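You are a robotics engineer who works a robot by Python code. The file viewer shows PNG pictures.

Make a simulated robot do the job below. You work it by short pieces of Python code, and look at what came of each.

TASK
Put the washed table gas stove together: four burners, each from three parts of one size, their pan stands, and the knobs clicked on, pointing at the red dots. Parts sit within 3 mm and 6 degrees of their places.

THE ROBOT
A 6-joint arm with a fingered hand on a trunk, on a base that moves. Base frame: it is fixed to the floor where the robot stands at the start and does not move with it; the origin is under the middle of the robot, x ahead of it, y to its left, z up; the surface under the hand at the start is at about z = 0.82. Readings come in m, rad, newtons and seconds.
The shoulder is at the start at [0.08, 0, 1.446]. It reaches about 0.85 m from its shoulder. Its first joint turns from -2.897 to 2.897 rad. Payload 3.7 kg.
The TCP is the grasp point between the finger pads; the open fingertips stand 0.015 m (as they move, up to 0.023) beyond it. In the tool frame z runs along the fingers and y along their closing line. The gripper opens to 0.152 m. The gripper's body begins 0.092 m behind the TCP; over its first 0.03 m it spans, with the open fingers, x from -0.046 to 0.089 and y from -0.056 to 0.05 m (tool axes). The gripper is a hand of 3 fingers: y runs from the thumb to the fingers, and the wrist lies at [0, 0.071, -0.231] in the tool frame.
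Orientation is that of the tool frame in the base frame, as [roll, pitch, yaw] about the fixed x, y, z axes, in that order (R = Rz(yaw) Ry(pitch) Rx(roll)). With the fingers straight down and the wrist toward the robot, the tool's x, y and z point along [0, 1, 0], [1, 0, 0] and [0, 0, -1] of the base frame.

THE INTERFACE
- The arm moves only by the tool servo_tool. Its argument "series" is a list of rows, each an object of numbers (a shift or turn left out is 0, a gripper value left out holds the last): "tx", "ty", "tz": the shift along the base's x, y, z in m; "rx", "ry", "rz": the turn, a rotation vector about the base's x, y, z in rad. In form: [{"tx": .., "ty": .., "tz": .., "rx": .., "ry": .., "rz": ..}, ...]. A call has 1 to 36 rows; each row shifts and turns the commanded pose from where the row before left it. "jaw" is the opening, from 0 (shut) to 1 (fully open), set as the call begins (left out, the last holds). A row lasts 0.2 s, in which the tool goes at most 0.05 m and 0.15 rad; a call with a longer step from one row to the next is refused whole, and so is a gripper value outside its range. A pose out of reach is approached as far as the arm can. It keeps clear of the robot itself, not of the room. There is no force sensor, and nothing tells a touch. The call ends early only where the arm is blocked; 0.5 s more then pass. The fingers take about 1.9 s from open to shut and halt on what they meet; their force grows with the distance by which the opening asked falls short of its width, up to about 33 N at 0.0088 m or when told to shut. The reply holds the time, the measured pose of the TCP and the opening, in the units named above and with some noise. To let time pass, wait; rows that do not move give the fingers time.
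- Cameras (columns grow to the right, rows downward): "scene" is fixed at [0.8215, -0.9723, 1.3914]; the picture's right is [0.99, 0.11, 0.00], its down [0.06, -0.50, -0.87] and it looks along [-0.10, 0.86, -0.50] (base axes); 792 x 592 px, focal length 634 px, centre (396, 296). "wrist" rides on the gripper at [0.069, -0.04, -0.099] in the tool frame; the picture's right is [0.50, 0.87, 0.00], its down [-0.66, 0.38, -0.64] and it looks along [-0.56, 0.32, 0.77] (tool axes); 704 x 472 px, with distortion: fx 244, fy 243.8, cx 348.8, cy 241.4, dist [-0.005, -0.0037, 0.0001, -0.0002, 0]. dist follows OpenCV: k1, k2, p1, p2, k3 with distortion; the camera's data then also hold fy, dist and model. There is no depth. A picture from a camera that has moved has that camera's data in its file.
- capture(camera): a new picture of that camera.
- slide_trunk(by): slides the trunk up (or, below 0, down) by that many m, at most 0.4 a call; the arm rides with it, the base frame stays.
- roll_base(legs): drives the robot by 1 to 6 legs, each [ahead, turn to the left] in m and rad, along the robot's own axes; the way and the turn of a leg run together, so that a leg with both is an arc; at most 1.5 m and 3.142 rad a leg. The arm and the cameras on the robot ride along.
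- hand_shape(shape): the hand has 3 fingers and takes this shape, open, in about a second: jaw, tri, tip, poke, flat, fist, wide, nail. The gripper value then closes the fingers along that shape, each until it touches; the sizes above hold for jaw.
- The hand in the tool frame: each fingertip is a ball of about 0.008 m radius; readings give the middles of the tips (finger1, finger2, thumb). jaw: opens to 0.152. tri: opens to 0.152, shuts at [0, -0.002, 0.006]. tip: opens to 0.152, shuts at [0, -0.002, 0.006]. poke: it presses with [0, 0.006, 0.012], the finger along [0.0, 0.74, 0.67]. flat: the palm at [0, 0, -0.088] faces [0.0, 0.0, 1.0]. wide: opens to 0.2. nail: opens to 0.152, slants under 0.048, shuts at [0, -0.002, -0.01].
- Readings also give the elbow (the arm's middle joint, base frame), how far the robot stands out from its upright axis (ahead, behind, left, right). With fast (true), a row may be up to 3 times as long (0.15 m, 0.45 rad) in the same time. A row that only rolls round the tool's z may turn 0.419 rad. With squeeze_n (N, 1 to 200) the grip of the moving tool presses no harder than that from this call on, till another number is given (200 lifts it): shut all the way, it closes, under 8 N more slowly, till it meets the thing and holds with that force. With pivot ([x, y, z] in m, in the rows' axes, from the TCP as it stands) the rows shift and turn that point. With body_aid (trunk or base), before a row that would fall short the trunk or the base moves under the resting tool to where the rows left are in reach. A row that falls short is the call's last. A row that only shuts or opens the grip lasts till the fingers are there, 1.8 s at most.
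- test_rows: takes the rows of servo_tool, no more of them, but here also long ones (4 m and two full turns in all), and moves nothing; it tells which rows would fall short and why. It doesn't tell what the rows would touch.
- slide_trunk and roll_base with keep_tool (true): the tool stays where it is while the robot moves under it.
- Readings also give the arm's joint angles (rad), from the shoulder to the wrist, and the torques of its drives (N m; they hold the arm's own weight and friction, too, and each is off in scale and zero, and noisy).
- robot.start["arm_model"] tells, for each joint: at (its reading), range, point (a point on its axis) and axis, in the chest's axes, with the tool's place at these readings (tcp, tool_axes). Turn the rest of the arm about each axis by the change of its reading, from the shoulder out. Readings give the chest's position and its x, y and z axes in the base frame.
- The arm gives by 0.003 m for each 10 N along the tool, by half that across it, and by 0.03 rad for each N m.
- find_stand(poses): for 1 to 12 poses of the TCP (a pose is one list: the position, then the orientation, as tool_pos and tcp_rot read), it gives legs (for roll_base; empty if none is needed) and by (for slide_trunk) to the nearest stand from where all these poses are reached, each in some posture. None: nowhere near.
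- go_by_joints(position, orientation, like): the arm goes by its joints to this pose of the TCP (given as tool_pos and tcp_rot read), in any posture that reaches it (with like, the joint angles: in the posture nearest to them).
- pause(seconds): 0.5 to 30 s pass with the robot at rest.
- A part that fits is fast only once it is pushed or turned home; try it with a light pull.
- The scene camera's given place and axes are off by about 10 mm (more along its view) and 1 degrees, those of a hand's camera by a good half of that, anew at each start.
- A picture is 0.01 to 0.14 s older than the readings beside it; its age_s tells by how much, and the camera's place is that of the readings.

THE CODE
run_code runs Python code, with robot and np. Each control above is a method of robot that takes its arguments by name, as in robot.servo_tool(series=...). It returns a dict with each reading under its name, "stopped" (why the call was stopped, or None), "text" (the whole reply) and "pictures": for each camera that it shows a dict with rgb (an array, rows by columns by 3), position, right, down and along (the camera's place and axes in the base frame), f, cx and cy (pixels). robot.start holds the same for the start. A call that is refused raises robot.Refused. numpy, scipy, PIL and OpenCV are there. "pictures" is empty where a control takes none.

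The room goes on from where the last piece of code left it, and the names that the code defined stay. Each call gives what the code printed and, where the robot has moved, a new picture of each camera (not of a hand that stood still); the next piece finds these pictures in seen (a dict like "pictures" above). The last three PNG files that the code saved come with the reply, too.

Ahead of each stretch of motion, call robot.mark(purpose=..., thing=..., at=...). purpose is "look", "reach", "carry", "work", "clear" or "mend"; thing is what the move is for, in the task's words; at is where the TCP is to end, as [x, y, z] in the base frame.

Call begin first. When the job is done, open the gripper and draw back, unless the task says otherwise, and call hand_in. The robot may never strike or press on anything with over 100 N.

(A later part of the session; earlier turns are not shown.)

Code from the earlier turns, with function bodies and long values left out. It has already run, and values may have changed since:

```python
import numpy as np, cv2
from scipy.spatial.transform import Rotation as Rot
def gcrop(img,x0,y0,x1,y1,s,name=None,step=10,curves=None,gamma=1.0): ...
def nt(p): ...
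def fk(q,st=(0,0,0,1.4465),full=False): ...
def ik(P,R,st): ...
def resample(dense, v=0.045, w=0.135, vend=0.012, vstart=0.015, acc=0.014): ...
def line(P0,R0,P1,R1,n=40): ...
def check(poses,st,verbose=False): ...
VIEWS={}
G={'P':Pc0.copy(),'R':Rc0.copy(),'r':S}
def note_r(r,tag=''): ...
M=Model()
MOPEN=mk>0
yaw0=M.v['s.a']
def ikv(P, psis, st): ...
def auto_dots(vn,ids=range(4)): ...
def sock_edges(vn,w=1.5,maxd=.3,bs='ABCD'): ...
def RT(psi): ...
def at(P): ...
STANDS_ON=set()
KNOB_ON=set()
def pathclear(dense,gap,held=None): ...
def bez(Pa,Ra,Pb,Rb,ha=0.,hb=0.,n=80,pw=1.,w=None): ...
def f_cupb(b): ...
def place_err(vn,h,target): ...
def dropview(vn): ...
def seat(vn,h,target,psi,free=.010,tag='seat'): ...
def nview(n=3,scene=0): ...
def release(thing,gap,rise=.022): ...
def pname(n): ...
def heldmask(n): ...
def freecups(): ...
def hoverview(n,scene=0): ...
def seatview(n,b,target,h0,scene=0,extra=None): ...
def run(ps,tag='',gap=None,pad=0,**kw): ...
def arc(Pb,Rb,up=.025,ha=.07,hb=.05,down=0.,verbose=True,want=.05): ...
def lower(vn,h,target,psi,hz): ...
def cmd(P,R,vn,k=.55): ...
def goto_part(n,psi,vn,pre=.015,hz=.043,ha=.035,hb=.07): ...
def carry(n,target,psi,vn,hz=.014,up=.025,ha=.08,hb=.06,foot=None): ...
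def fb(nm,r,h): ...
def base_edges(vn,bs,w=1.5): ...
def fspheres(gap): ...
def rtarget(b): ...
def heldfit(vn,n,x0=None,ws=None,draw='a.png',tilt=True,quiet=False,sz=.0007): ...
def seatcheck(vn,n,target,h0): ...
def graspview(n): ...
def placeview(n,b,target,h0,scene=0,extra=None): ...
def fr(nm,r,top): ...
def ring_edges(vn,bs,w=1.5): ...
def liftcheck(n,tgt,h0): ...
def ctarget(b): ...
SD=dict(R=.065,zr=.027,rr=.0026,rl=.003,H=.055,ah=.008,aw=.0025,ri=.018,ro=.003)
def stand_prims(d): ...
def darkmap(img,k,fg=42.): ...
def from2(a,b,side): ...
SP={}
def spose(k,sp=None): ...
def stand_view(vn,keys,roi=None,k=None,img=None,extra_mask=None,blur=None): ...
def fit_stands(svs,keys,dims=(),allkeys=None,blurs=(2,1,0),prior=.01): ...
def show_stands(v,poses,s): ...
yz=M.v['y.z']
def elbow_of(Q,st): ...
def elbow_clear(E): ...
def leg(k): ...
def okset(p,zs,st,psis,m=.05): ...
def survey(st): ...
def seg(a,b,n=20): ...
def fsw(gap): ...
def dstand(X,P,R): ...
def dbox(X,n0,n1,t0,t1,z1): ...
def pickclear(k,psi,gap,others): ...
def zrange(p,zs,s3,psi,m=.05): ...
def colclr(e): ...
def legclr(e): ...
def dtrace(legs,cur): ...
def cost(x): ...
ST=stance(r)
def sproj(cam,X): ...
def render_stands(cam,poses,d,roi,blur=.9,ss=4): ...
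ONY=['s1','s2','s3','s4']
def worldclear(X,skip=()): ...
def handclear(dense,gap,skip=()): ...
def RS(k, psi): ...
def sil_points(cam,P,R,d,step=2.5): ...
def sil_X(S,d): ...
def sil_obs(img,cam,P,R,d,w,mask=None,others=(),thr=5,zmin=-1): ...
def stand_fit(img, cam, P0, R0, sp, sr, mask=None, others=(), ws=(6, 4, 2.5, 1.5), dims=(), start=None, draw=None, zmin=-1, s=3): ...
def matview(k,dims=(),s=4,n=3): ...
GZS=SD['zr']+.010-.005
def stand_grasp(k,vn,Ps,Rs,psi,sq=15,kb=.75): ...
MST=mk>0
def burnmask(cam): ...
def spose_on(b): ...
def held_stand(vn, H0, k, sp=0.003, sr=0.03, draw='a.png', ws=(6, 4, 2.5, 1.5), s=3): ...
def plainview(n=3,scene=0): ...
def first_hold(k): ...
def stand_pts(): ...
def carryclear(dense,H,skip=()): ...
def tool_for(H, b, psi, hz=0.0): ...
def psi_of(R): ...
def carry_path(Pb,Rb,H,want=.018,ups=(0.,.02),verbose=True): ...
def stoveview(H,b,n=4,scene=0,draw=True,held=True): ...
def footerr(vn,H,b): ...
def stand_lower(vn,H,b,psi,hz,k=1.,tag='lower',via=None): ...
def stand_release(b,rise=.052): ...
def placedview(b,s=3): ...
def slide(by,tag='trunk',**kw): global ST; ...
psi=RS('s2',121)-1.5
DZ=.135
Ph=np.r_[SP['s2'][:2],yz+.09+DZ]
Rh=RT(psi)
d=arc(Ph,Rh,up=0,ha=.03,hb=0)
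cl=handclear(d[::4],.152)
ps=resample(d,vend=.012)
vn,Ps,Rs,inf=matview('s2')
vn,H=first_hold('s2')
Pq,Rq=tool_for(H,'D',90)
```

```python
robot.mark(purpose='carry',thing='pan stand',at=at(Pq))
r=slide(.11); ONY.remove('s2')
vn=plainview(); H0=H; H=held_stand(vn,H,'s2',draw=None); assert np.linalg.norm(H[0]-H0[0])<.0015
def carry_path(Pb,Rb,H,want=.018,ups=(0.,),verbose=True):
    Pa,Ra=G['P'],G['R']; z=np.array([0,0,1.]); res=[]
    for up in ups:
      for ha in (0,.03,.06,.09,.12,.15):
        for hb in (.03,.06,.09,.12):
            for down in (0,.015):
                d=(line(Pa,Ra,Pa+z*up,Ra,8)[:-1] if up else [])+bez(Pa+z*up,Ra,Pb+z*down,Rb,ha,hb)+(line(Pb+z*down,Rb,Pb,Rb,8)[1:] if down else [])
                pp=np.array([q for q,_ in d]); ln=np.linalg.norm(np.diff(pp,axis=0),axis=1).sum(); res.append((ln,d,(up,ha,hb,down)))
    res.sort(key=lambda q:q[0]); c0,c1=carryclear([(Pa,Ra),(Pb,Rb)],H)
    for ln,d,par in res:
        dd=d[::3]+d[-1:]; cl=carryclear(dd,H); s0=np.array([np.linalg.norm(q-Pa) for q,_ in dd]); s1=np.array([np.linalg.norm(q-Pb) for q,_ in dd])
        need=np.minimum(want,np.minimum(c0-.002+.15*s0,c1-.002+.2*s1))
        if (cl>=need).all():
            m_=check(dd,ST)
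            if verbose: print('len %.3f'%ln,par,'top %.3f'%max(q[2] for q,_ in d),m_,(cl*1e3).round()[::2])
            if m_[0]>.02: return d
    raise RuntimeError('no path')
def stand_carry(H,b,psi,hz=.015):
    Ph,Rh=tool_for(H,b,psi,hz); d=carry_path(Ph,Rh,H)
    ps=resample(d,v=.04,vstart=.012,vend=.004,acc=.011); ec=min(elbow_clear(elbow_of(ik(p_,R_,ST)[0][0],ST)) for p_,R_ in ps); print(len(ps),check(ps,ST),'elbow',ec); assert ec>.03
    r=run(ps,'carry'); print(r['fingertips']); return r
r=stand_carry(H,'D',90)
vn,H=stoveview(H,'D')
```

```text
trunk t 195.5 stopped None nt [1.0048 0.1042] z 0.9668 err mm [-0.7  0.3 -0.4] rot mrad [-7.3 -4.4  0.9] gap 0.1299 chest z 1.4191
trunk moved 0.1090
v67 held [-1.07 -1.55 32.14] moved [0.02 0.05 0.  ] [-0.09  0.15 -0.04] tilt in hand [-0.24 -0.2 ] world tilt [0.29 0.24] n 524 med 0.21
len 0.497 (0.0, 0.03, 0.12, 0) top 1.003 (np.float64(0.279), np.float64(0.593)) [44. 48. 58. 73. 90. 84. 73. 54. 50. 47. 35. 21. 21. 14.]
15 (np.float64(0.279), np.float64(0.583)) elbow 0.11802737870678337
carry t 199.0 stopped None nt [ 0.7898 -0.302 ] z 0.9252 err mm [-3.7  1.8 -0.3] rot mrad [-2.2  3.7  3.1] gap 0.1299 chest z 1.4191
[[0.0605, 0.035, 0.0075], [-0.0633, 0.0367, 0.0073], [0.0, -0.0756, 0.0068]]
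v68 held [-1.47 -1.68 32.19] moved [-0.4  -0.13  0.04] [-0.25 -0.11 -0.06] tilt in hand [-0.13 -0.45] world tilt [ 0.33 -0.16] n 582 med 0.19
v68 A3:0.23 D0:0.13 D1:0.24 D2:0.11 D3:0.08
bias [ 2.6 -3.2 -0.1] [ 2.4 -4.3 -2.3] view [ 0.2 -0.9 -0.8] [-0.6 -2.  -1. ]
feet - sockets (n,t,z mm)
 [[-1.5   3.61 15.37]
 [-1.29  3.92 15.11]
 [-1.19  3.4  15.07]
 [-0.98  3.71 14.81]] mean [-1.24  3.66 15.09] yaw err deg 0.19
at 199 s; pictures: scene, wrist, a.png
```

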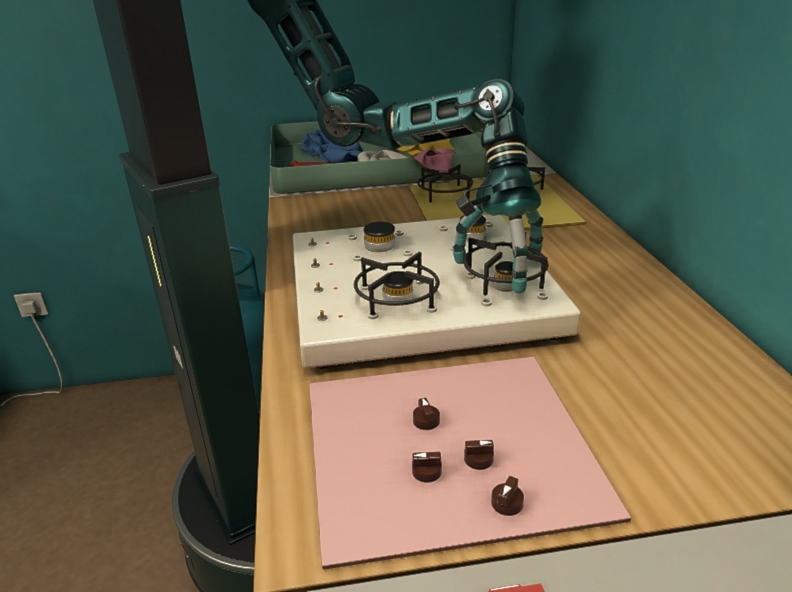

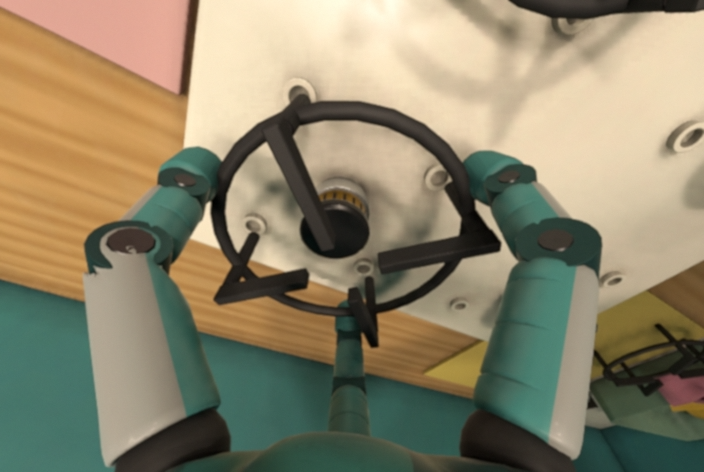

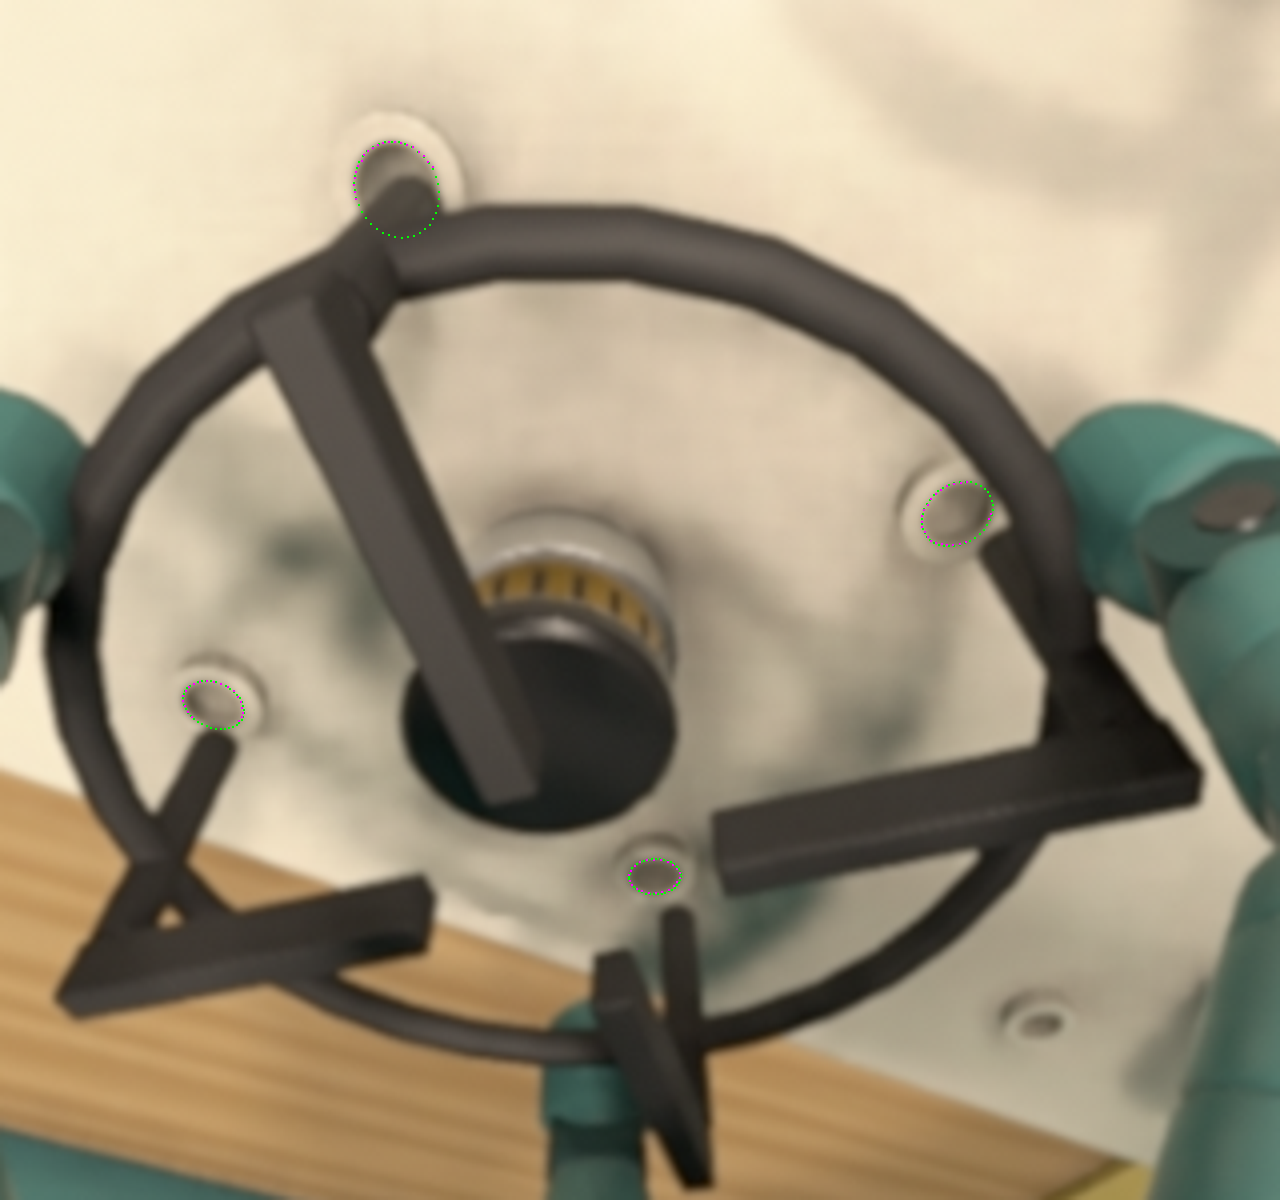

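```python
r=stand_lower(vn,H,'D',90,.008,k=.85)
vn,H=stoveview(H,'D')
```

```text
move [ 1.83 -2.59 -7.09] [-2.3 -3.6 -3.3] 3
lower t 200.1 stopped None nt [ 0.7927 -0.3054] z 0.9195 err mm [-1.9  1.9  1.1] rot mrad [ 0.2 -4.  -1.6] gap 0.1294 chest z 1.4191
v69 held [-1.5  -1.66 32.13] moved [-0.02  0.02 -0.06] [ 0.06 -0.   -0.01] tilt in hand [-0.13 -0.38] world tilt [-0.29 -0.12] n 584 med 0.19
v69 D0:0.11 D1:0.11 D2:0.11 D3:0.25
bias [ 1.6 -1.7 -2.2] [-2.3 -0.8  2.2] view [ 0.3 -0.4  0.2] [1.6 1.2 0.5]
feet - sockets (n,t,z mm)
 [[ 0.56 -0.8  10.03]
 [ 0.77 -1.2  10.46]
 [ 0.16 -1.01  9.81]
 [ 0.37 -1.41 10.25]] mean [ 0.46 -1.11 10.14] yaw err deg -0.25
at 200 s; pictures: scene, wrist, a.png
```

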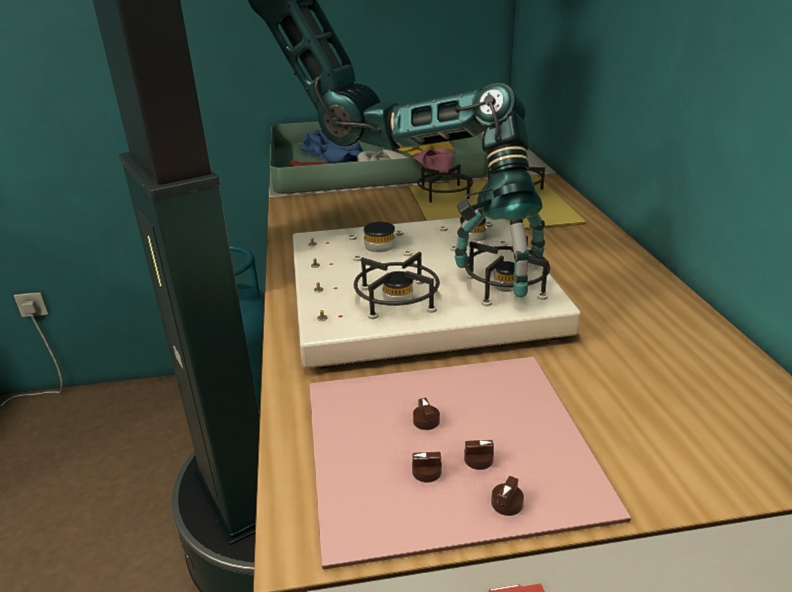

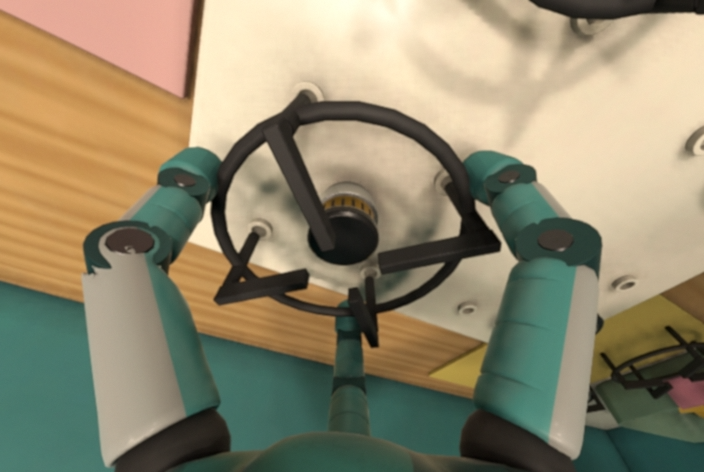

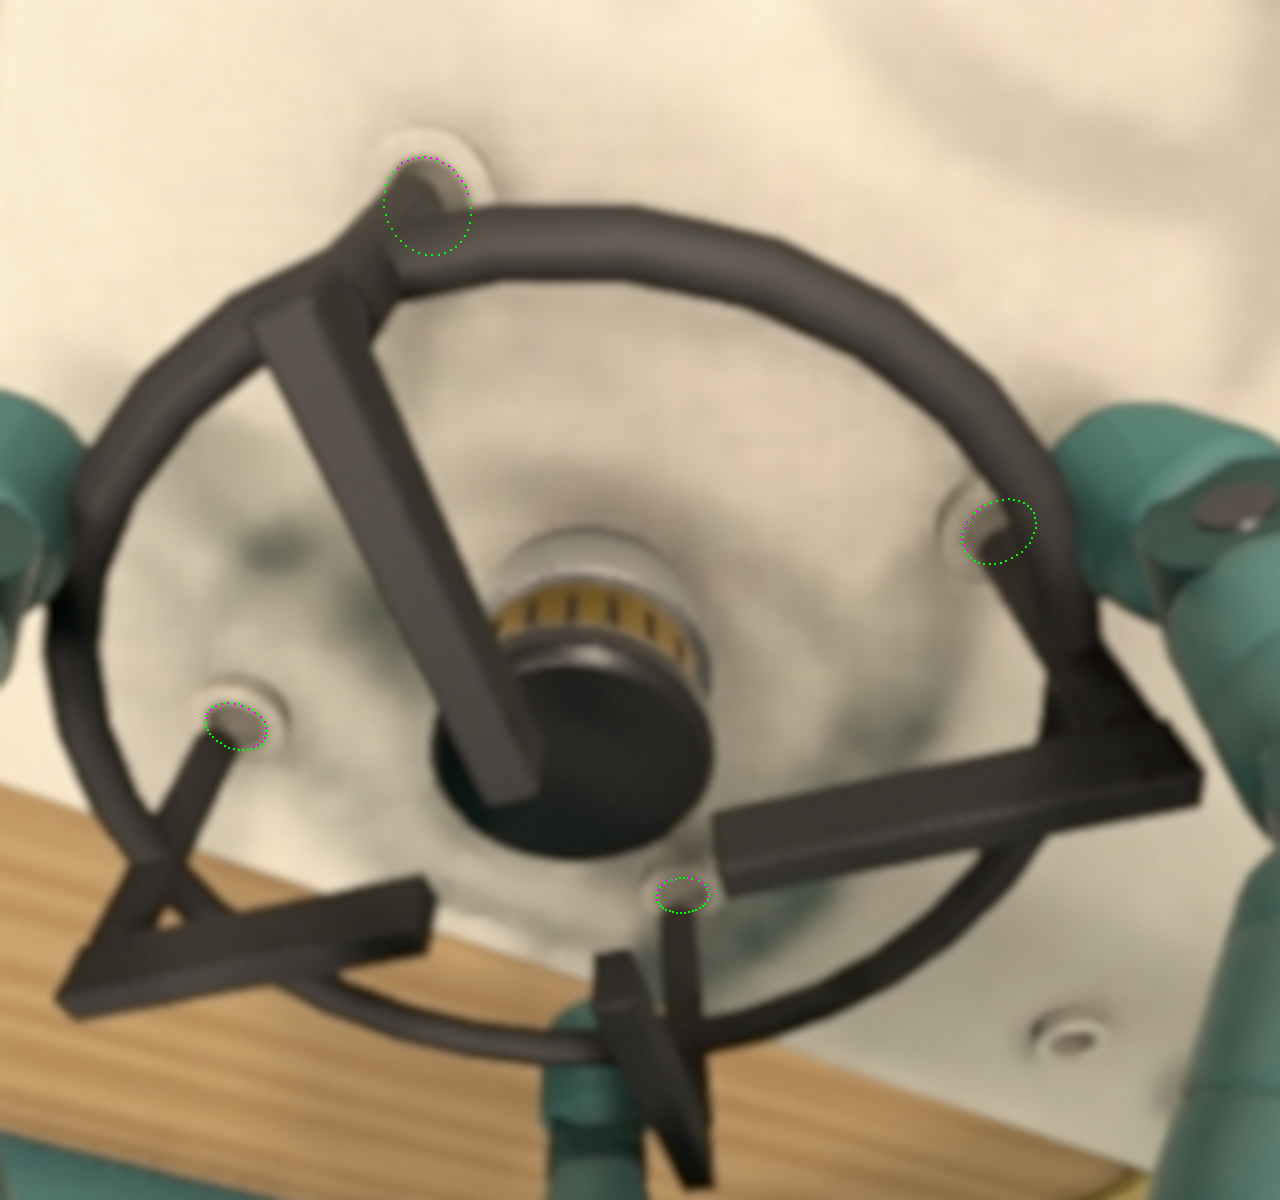

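```python
r=stand_lower(vn,H,'D',90,.0008,k=.9,tag='seat',via=.007)
vn,H=stoveview(H,'D',scene=3)
gcrop(VIEWS[vn]['scene']['f32'],447,222,567,317,8,'b.png',step=0,gamma=.8)
```

```text
move [-0.59  0.93 -9.32] [-3.7  3.8  4.3] 3
seat t 201.2 stopped None nt [ 0.7918 -0.3047] z 0.9107 err mm [-2.3  1.4  1.6] rot mrad [-4.8  4.2  2. ] gap 0.1298 chest z 1.4191
v70 held [-1.54 -1.71 32.23] moved [-0.04 -0.05  0.1 ] [-0.13 -0.01 -0.  ] tilt in hand [-0.12 -0.51] world tilt [0.31 0.24] n 577 med 0.18
v70 B3:0.30 D2:0.09
bias [ 1.3 -1.6 -3. ] [ 4.  -5.7 -2.4] view [ 0.3 -0.3  0.2] [ 0.  -0.3  0.5]
feet - sockets (n,t,z mm)
 [[-0.16 -0.6   1.71]
 [ 0.04 -0.17  1.14]
 [ 0.27 -0.81  1.93]
 [ 0.47 -0.38  1.36]] mean [ 0.15 -0.49  1.54] yaw err deg 0.27
at 201 s; pictures: scene, wrist, a.png, b.png
```

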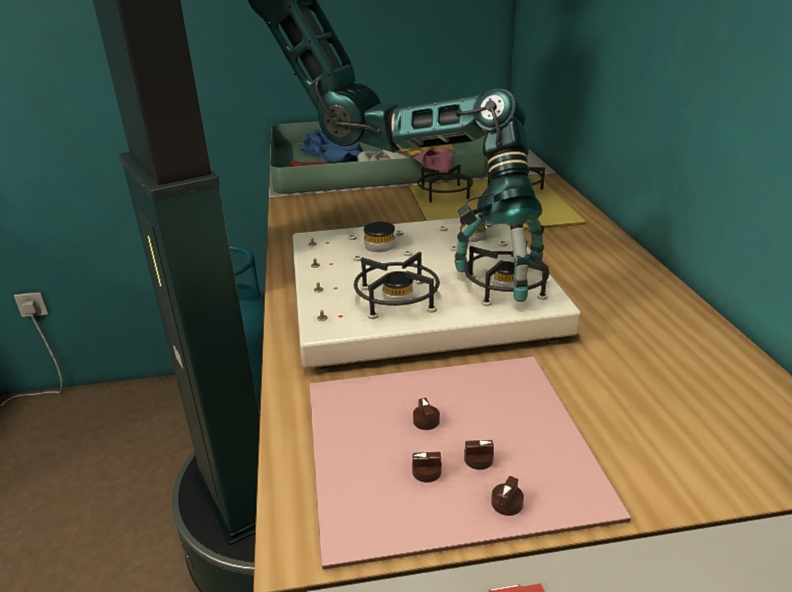

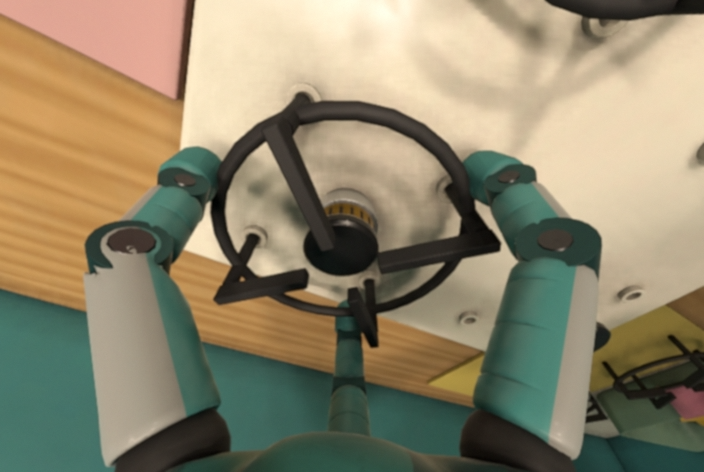

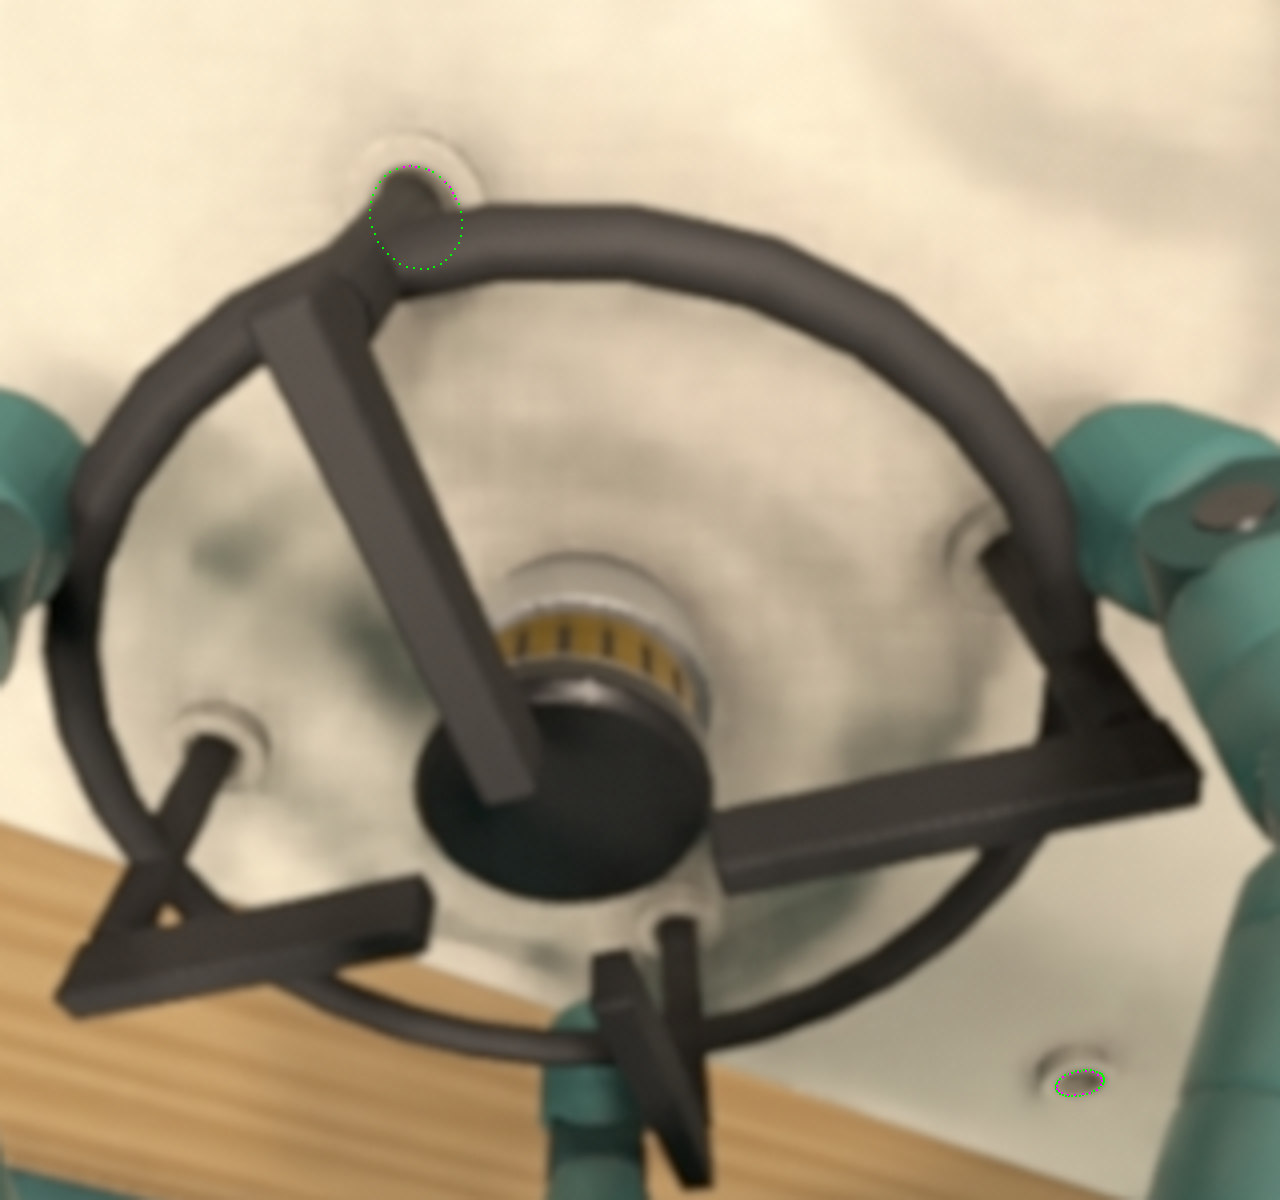

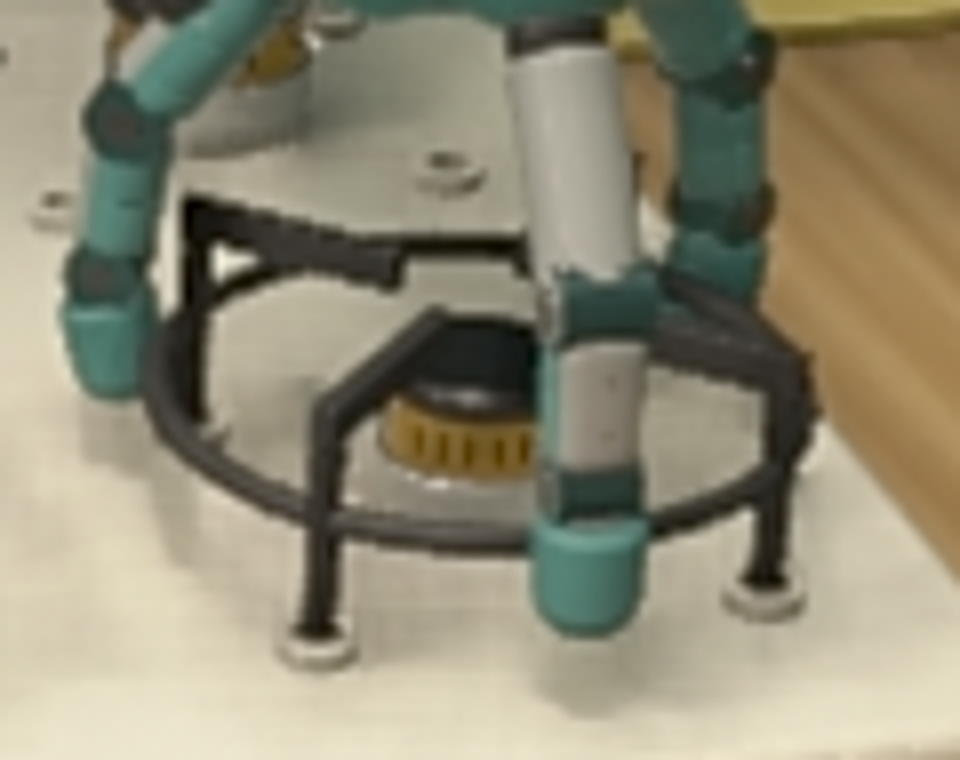

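```python
def stand_release(b,rise=.052,sink=0.):
    P0=G['P']-[0,0,sink]; Pu=G['P']+[0,0,rise]; robot.mark(purpose='clear',thing='pan stand',at=at(Pu))
    ps=[(P0.copy(),G['R'].copy())]*3+[(P0+[0,0,(rise+sink)*f],G['R'].copy()) for f in (.08,.3,.65,1.)]
    print(check(ps,ST)); r=run(ps,'release',gap=.152); print(r['fingertips']); STANDS_ON.add(b); return r
r=stand_release('D',sink=.001)
vn=placedview('D')
c65=M.cam('v65')
for uv in [(0,38),(135,155),(250,262),(335,335),(365,362),(430,415)]: print(uv,nt(c65.onz(np.array([uv],float),.8235)[0]).round(3))
for a in (165,168,171,174,177): print(a,pickclear('s4',a,.152,ONY))
```

```text
(np.float64(0.489), np.float64(0.517))
release t 203.1 stopped None nt [ 0.7921 -0.3065] z 0.9621 err mm [-1.5 -0.2  1. ] rot mrad [-6.4  2.7  1. ] gap 0.1519 chest z 1.4191
[[0.0731, 0.0415, 0.0072], [-0.073, 0.0423, 0.0062], [0.0004, -0.0843, 0.0057]]
v71 A3:0.23 B3:0.29
stand on D off (n,t,z) [ 0.6 -1.1  0.3] rot deg [-0.06  0.    0.25] med 0.14 view [0.  0.4 0.8]
(0, 38) [ 1.153 -0.085]
(135, 155) [1.15  0.005]
(250, 262) [1.156 0.141]
(335, 335) [1.156 0.321]
(365, 362) [1.158 0.425]
(430, 415) [1.152 0.775]
165 {'tub': 4, 'wall': 21}
168 {'tub': 0, 'wall': 20}
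171 {'tub': -4, 'wall': 19}
174 {'tub': -6, 'wall': 18}
177 {'tub': -4, 'wall': 18}
at 203 s; pictures: scene, wrist, a.png
```

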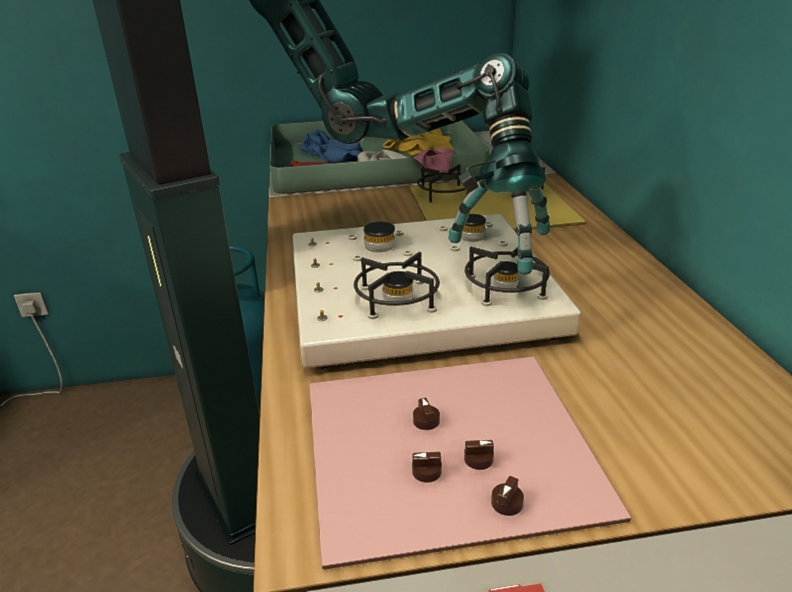

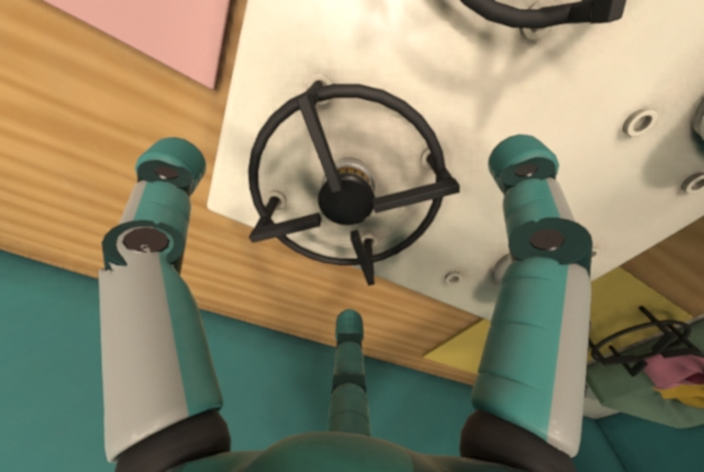

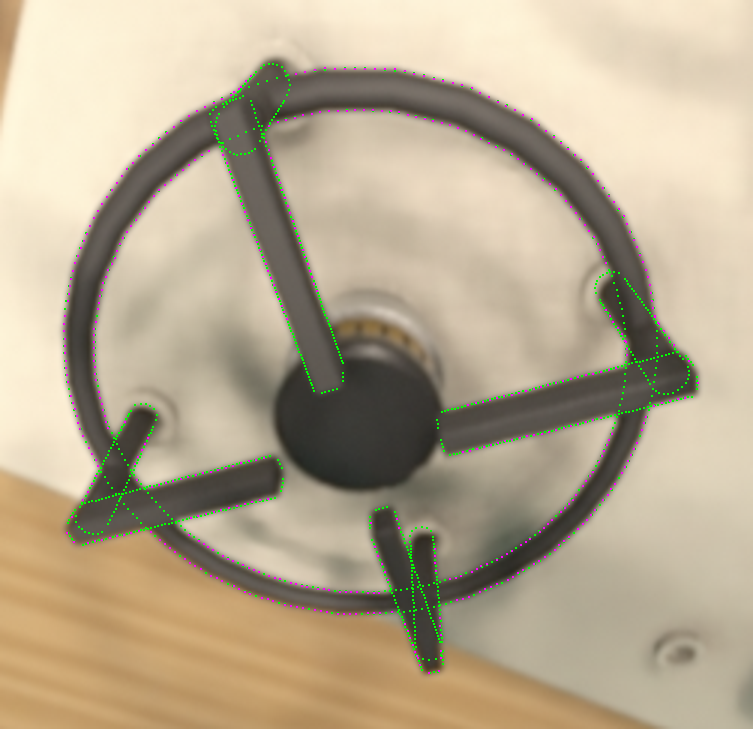

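```python
psi=RS('s4',171)-2.5; DZ=.139
Ph=np.r_[SP['s4'][:2],yz+.09+DZ]; Rh=RT(psi)
d=arc(Ph,Rh,up=0,ha=.03,hb=0); cl=handclear(d[::4],.152); print(psi,(cl*1e3).round()); assert cl.min()>.012
ps=resample(d,vend=.012); print(len(ps),check(ps,ST))
st_=(*ST[:3],ST[3]-DZ); print([ (ikv(np.r_[SP['s4'][:2],yz+h],np.radians([psi])+yaw0,st_)[0],fk(ik(np.r_[SP['s4'][:2],yz+h],Rh,st_)[0][0],st_,full=True)[2][2].round(3)) for h in (GZS,.09)], handclear([(np.r_[SP['s4'][:2],yz+h],Rh) for h in (GZS,.06,.09)],.152,skip=('s4',)))
robot.mark(purpose='reach',thing='pan stand',at=at(np.r_[SP['s4'][:2],yz+GZS]))
r=run(ps,'over')
r=slide(-DZ)
vn,Ps,Rs,inf=matview('s4')
```

```text
margin 0.307 D 0.572 pw 1.0 bulge 0
168.87701453928844 [ 19.  21.  24.  28.  31.  35.  47.  46.  62.  69.  74.  80.  96. 119. 112.  93.  75.  58.  43.  29.]
16 (np.float64(0.307), np.float64(0.577))
[(array([0.1431]), array([0.627, 0.352, 1.109])), (array([0.2997]), array([0.628, 0.353, 1.112]))] [0.0066 0.0074 0.0147]
over t 206.7 stopped None nt [1.0056 0.2605] z 1.0579 err mm [-1.7  2.1  2.8] rot mrad [-0.5 -4.7 -4. ] gap 0.1519 chest z 1.4198
trunk t 209.1 stopped None nt [1.005 0.26 ] z 0.9196 err mm [-2.2  1.5  1.1] rot mrad [ 1.6 -5.5 -3. ] gap 0.1519 chest z 1.2832
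trunk moved -0.1366
v72 n 596 med 0.13 shift [ 1.3 -0.4 -0. ] rot deg [-0.02 -0.18  0.08] sd [0.07 0.08 0.11 1.91 1.8  1.17] {}
stand - tool [  2.5  -1.4 -93.5] bias [ 1.2 -1.  -1.1] [2.  6.8 3.6]
at 209 s; pictures: scene, wrist, a.png
```

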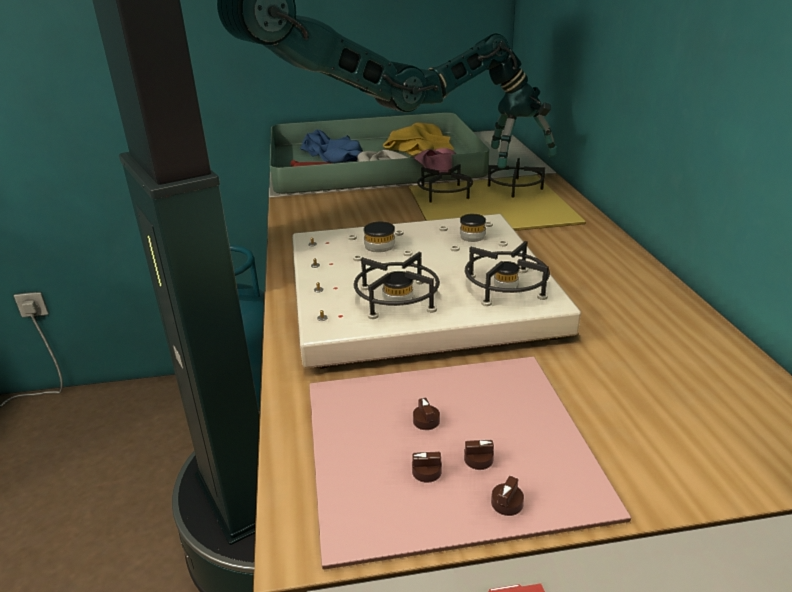

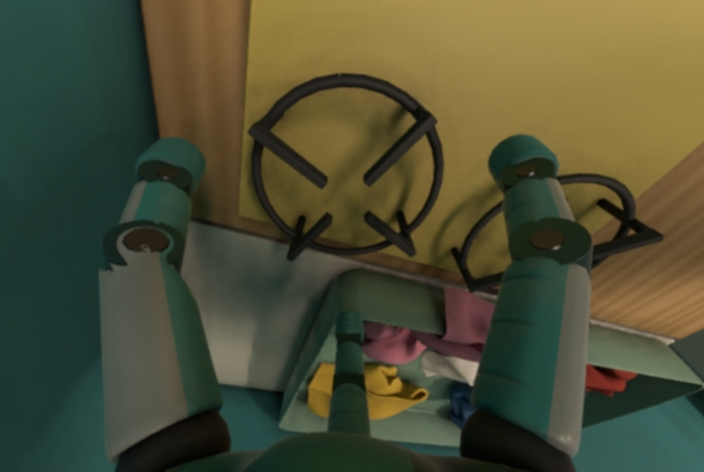

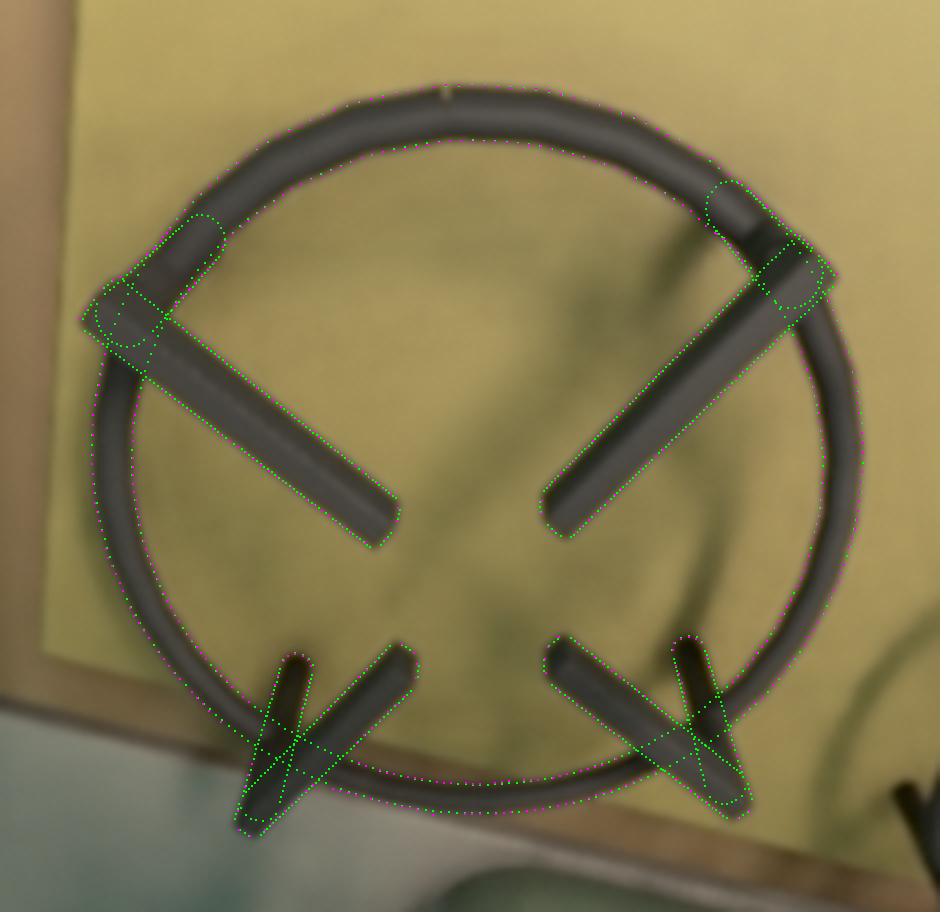

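```python
r=stand_grasp('s4',vn,Ps,Rs,psi)
vn,H=first_hold('s4')
for a in (150,60):
    Pq,Rq=tool_for(H,'B',a); print(nt(Pq),Pq[2],psi_of(Rq),[(z,check([(Pq+[0,0,h],Rq) for h in (0,.03,.06,.08)],(*ST[:3],z))[0]) for z in (1.38,1.40,1.42,1.44)])
for z in (1.38,1.40,1.42,1.44): print(z,[okset(SP['s3'],(yz+GZS,yz+.09,yz+.14),(*ST[:3],z),np.array([114,117,120,174,180.]))])
```

```text
clear [16. 15. 15. 14. 14. 13. 13. 12. 11. 11. 10. 10. 10.  9.  9.  9.  9.  9.  9.  9.  9.  7.  6.  6.]
5 (np.float64(0.548), np.float64(0.595))
down t 210.5 stopped None nt [1.0065 0.2583] z 0.8588 err mm [-2.4  1.5  0.1] rot mrad [-6.3 -3.7  0.5] gap 0.1519 chest z 1.2832
shut t 212.1 stopped None nt [1.0066 0.2578] z 0.8587 err mm [-2.2  1.1 -0. ] rot mrad [-3.6 -9.6  2.5] gap 0.1317 chest z 1.2832
[[0.0632, 0.0376, 0.0076], [-0.0628, 0.0359, 0.0056], [0.0006, -0.0719, 0.0068]]
v73 held [ 0.62  0.64 32.4 ] moved [ 0.62  0.64 -1.94] [-0.19  0.14 -0.13] tilt in hand [-0.06 -0.15] world tilt [0.17 0.16] n 643 med 0.19
[ 0.7944 -0.1066] 0.9108042421093294 147.77125034726606 [(1.38, np.float64(0.057)), (1.4, np.float64(0.071)), (1.42, np.float64(0.086)), (1.44, np.float64(0.1))]
[ 0.7938 -0.1076] 0.9108042421093294 57.77125034726606 [(1.38, np.float64(-0.311)), (1.4, np.float64(-0.271)), (1.42, np.float64(-0.228)), (1.44, np.float64(-0.182))]
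1.38 [[174, 180]]
1.4 [[174, 180]]
1.42 [[120, 174, 180]]
1.44 [[114, 117, 120, 174, 180]]
at 212 s; pictures: scene, wrist, a.png
```

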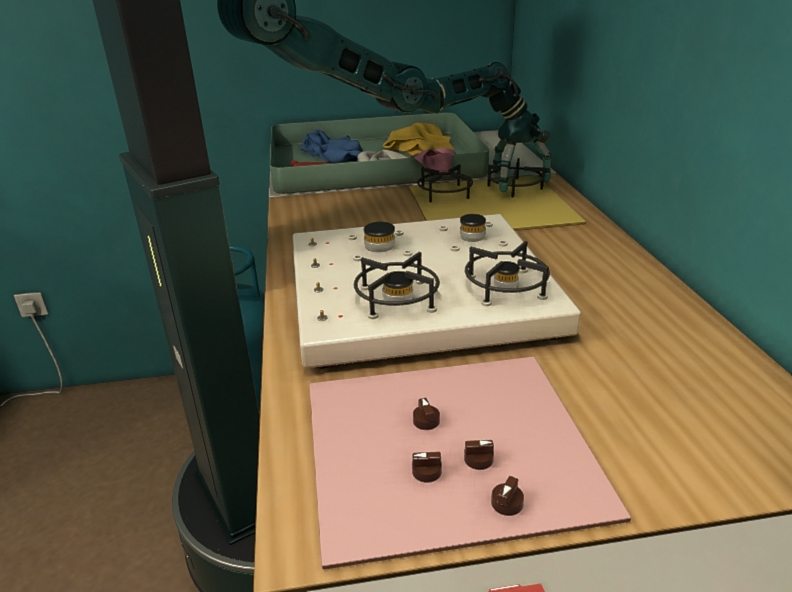

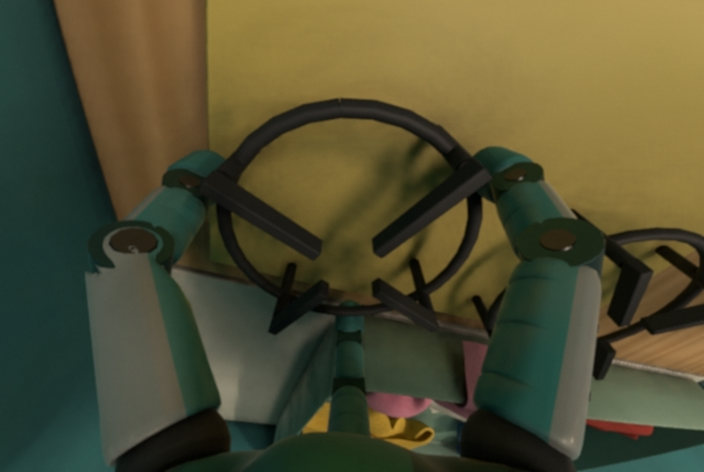

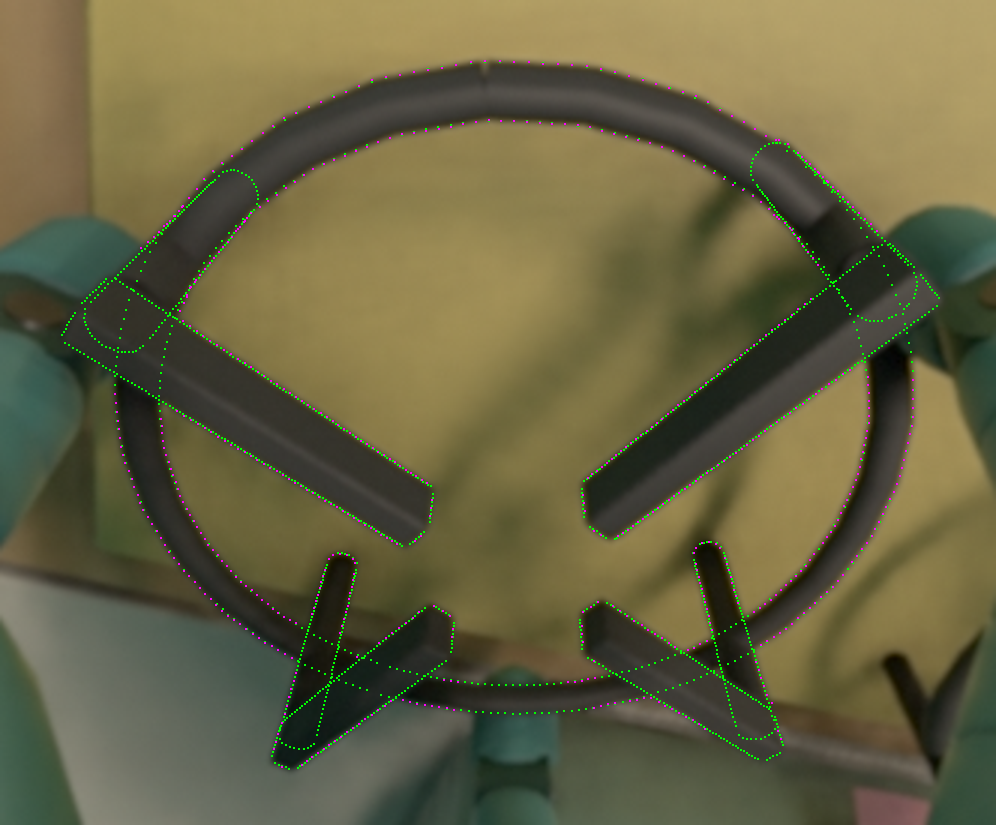

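```python
Pq,Rq=tool_for(H,'B',150)
robot.mark(purpose='carry',thing='pan stand',at=at(Pq))
r=slide(.152); ONY.remove('s4')
vn=plainview(); H0=H; H=held_stand(vn,H,'s4',draw=None); assert np.linalg.norm(H[0]-H0[0])<.0015
r=stand_carry(H,'B',150)
vn,H=stoveview(H,'B')
```

```text
trunk t 214.4 stopped None nt [1.0077 0.259 ] z 1.0095 err mm [-1.5  2.5  0.5] rot mrad [-3.2 -4.3  1.5] gap 0.1303 chest z 1.4335
trunk moved 0.1503
v74 held [ 0.54  0.8  32.51] moved [-0.08  0.16  0.11] [-0.43  0.06 -0.02] tilt in hand [-0.12 -0.58] world tilt [0.72 0.38] n 606 med 0.18
len 0.452 (0.0, 0, 0.09, 0) top 1.010 (np.float64(0.125), np.float64(0.595)) [ 24.  42.  62.  83. 106.  99.  89.  67.  44.  35.  25.  17.  24.  13.]
14 (np.float64(0.126), np.float64(0.582)) elbow 0.09040228289128382
carry t 217.8 stopped None nt [ 0.7944 -0.1037] z 0.9290 err mm [-0.7  2.9  3.1] rot mrad [1.2 1.2 0.8] gap 0.1295 chest z 1.4345
[[0.063, 0.0365, 0.0061], [-0.063, 0.0368, 0.0071], [0.0005, -0.0727, 0.0071]]
v75 held [ 0.64  0.39 32.47] moved [ 0.09 -0.41 -0.04] [ 0.05  0.1  -0.  ] tilt in hand [-0.22 -0.53] world tilt [0.08 0.19] n 615 med 0.19
v75 A3:0.14 B0:0.25 B1:0.12 B2:0.08 B3:0.02
bias [ 1.5 -2.6 -3.2] [-1.3 -1.8  0.2] view [-1.3  0.4  1.2] [ 2.8  0.  -0.9]
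feet - sockets (n,t,z mm)
 [[-0.5   2.85 18.31]
 [-0.29  2.83 18.17]
 [-0.52  2.64 18.32]
 [-0.31  2.62 18.18]] mean [-0.41  2.73 18.25] yaw err deg -0.01
at 218 s; pictures: scene, wrist, a.png
```

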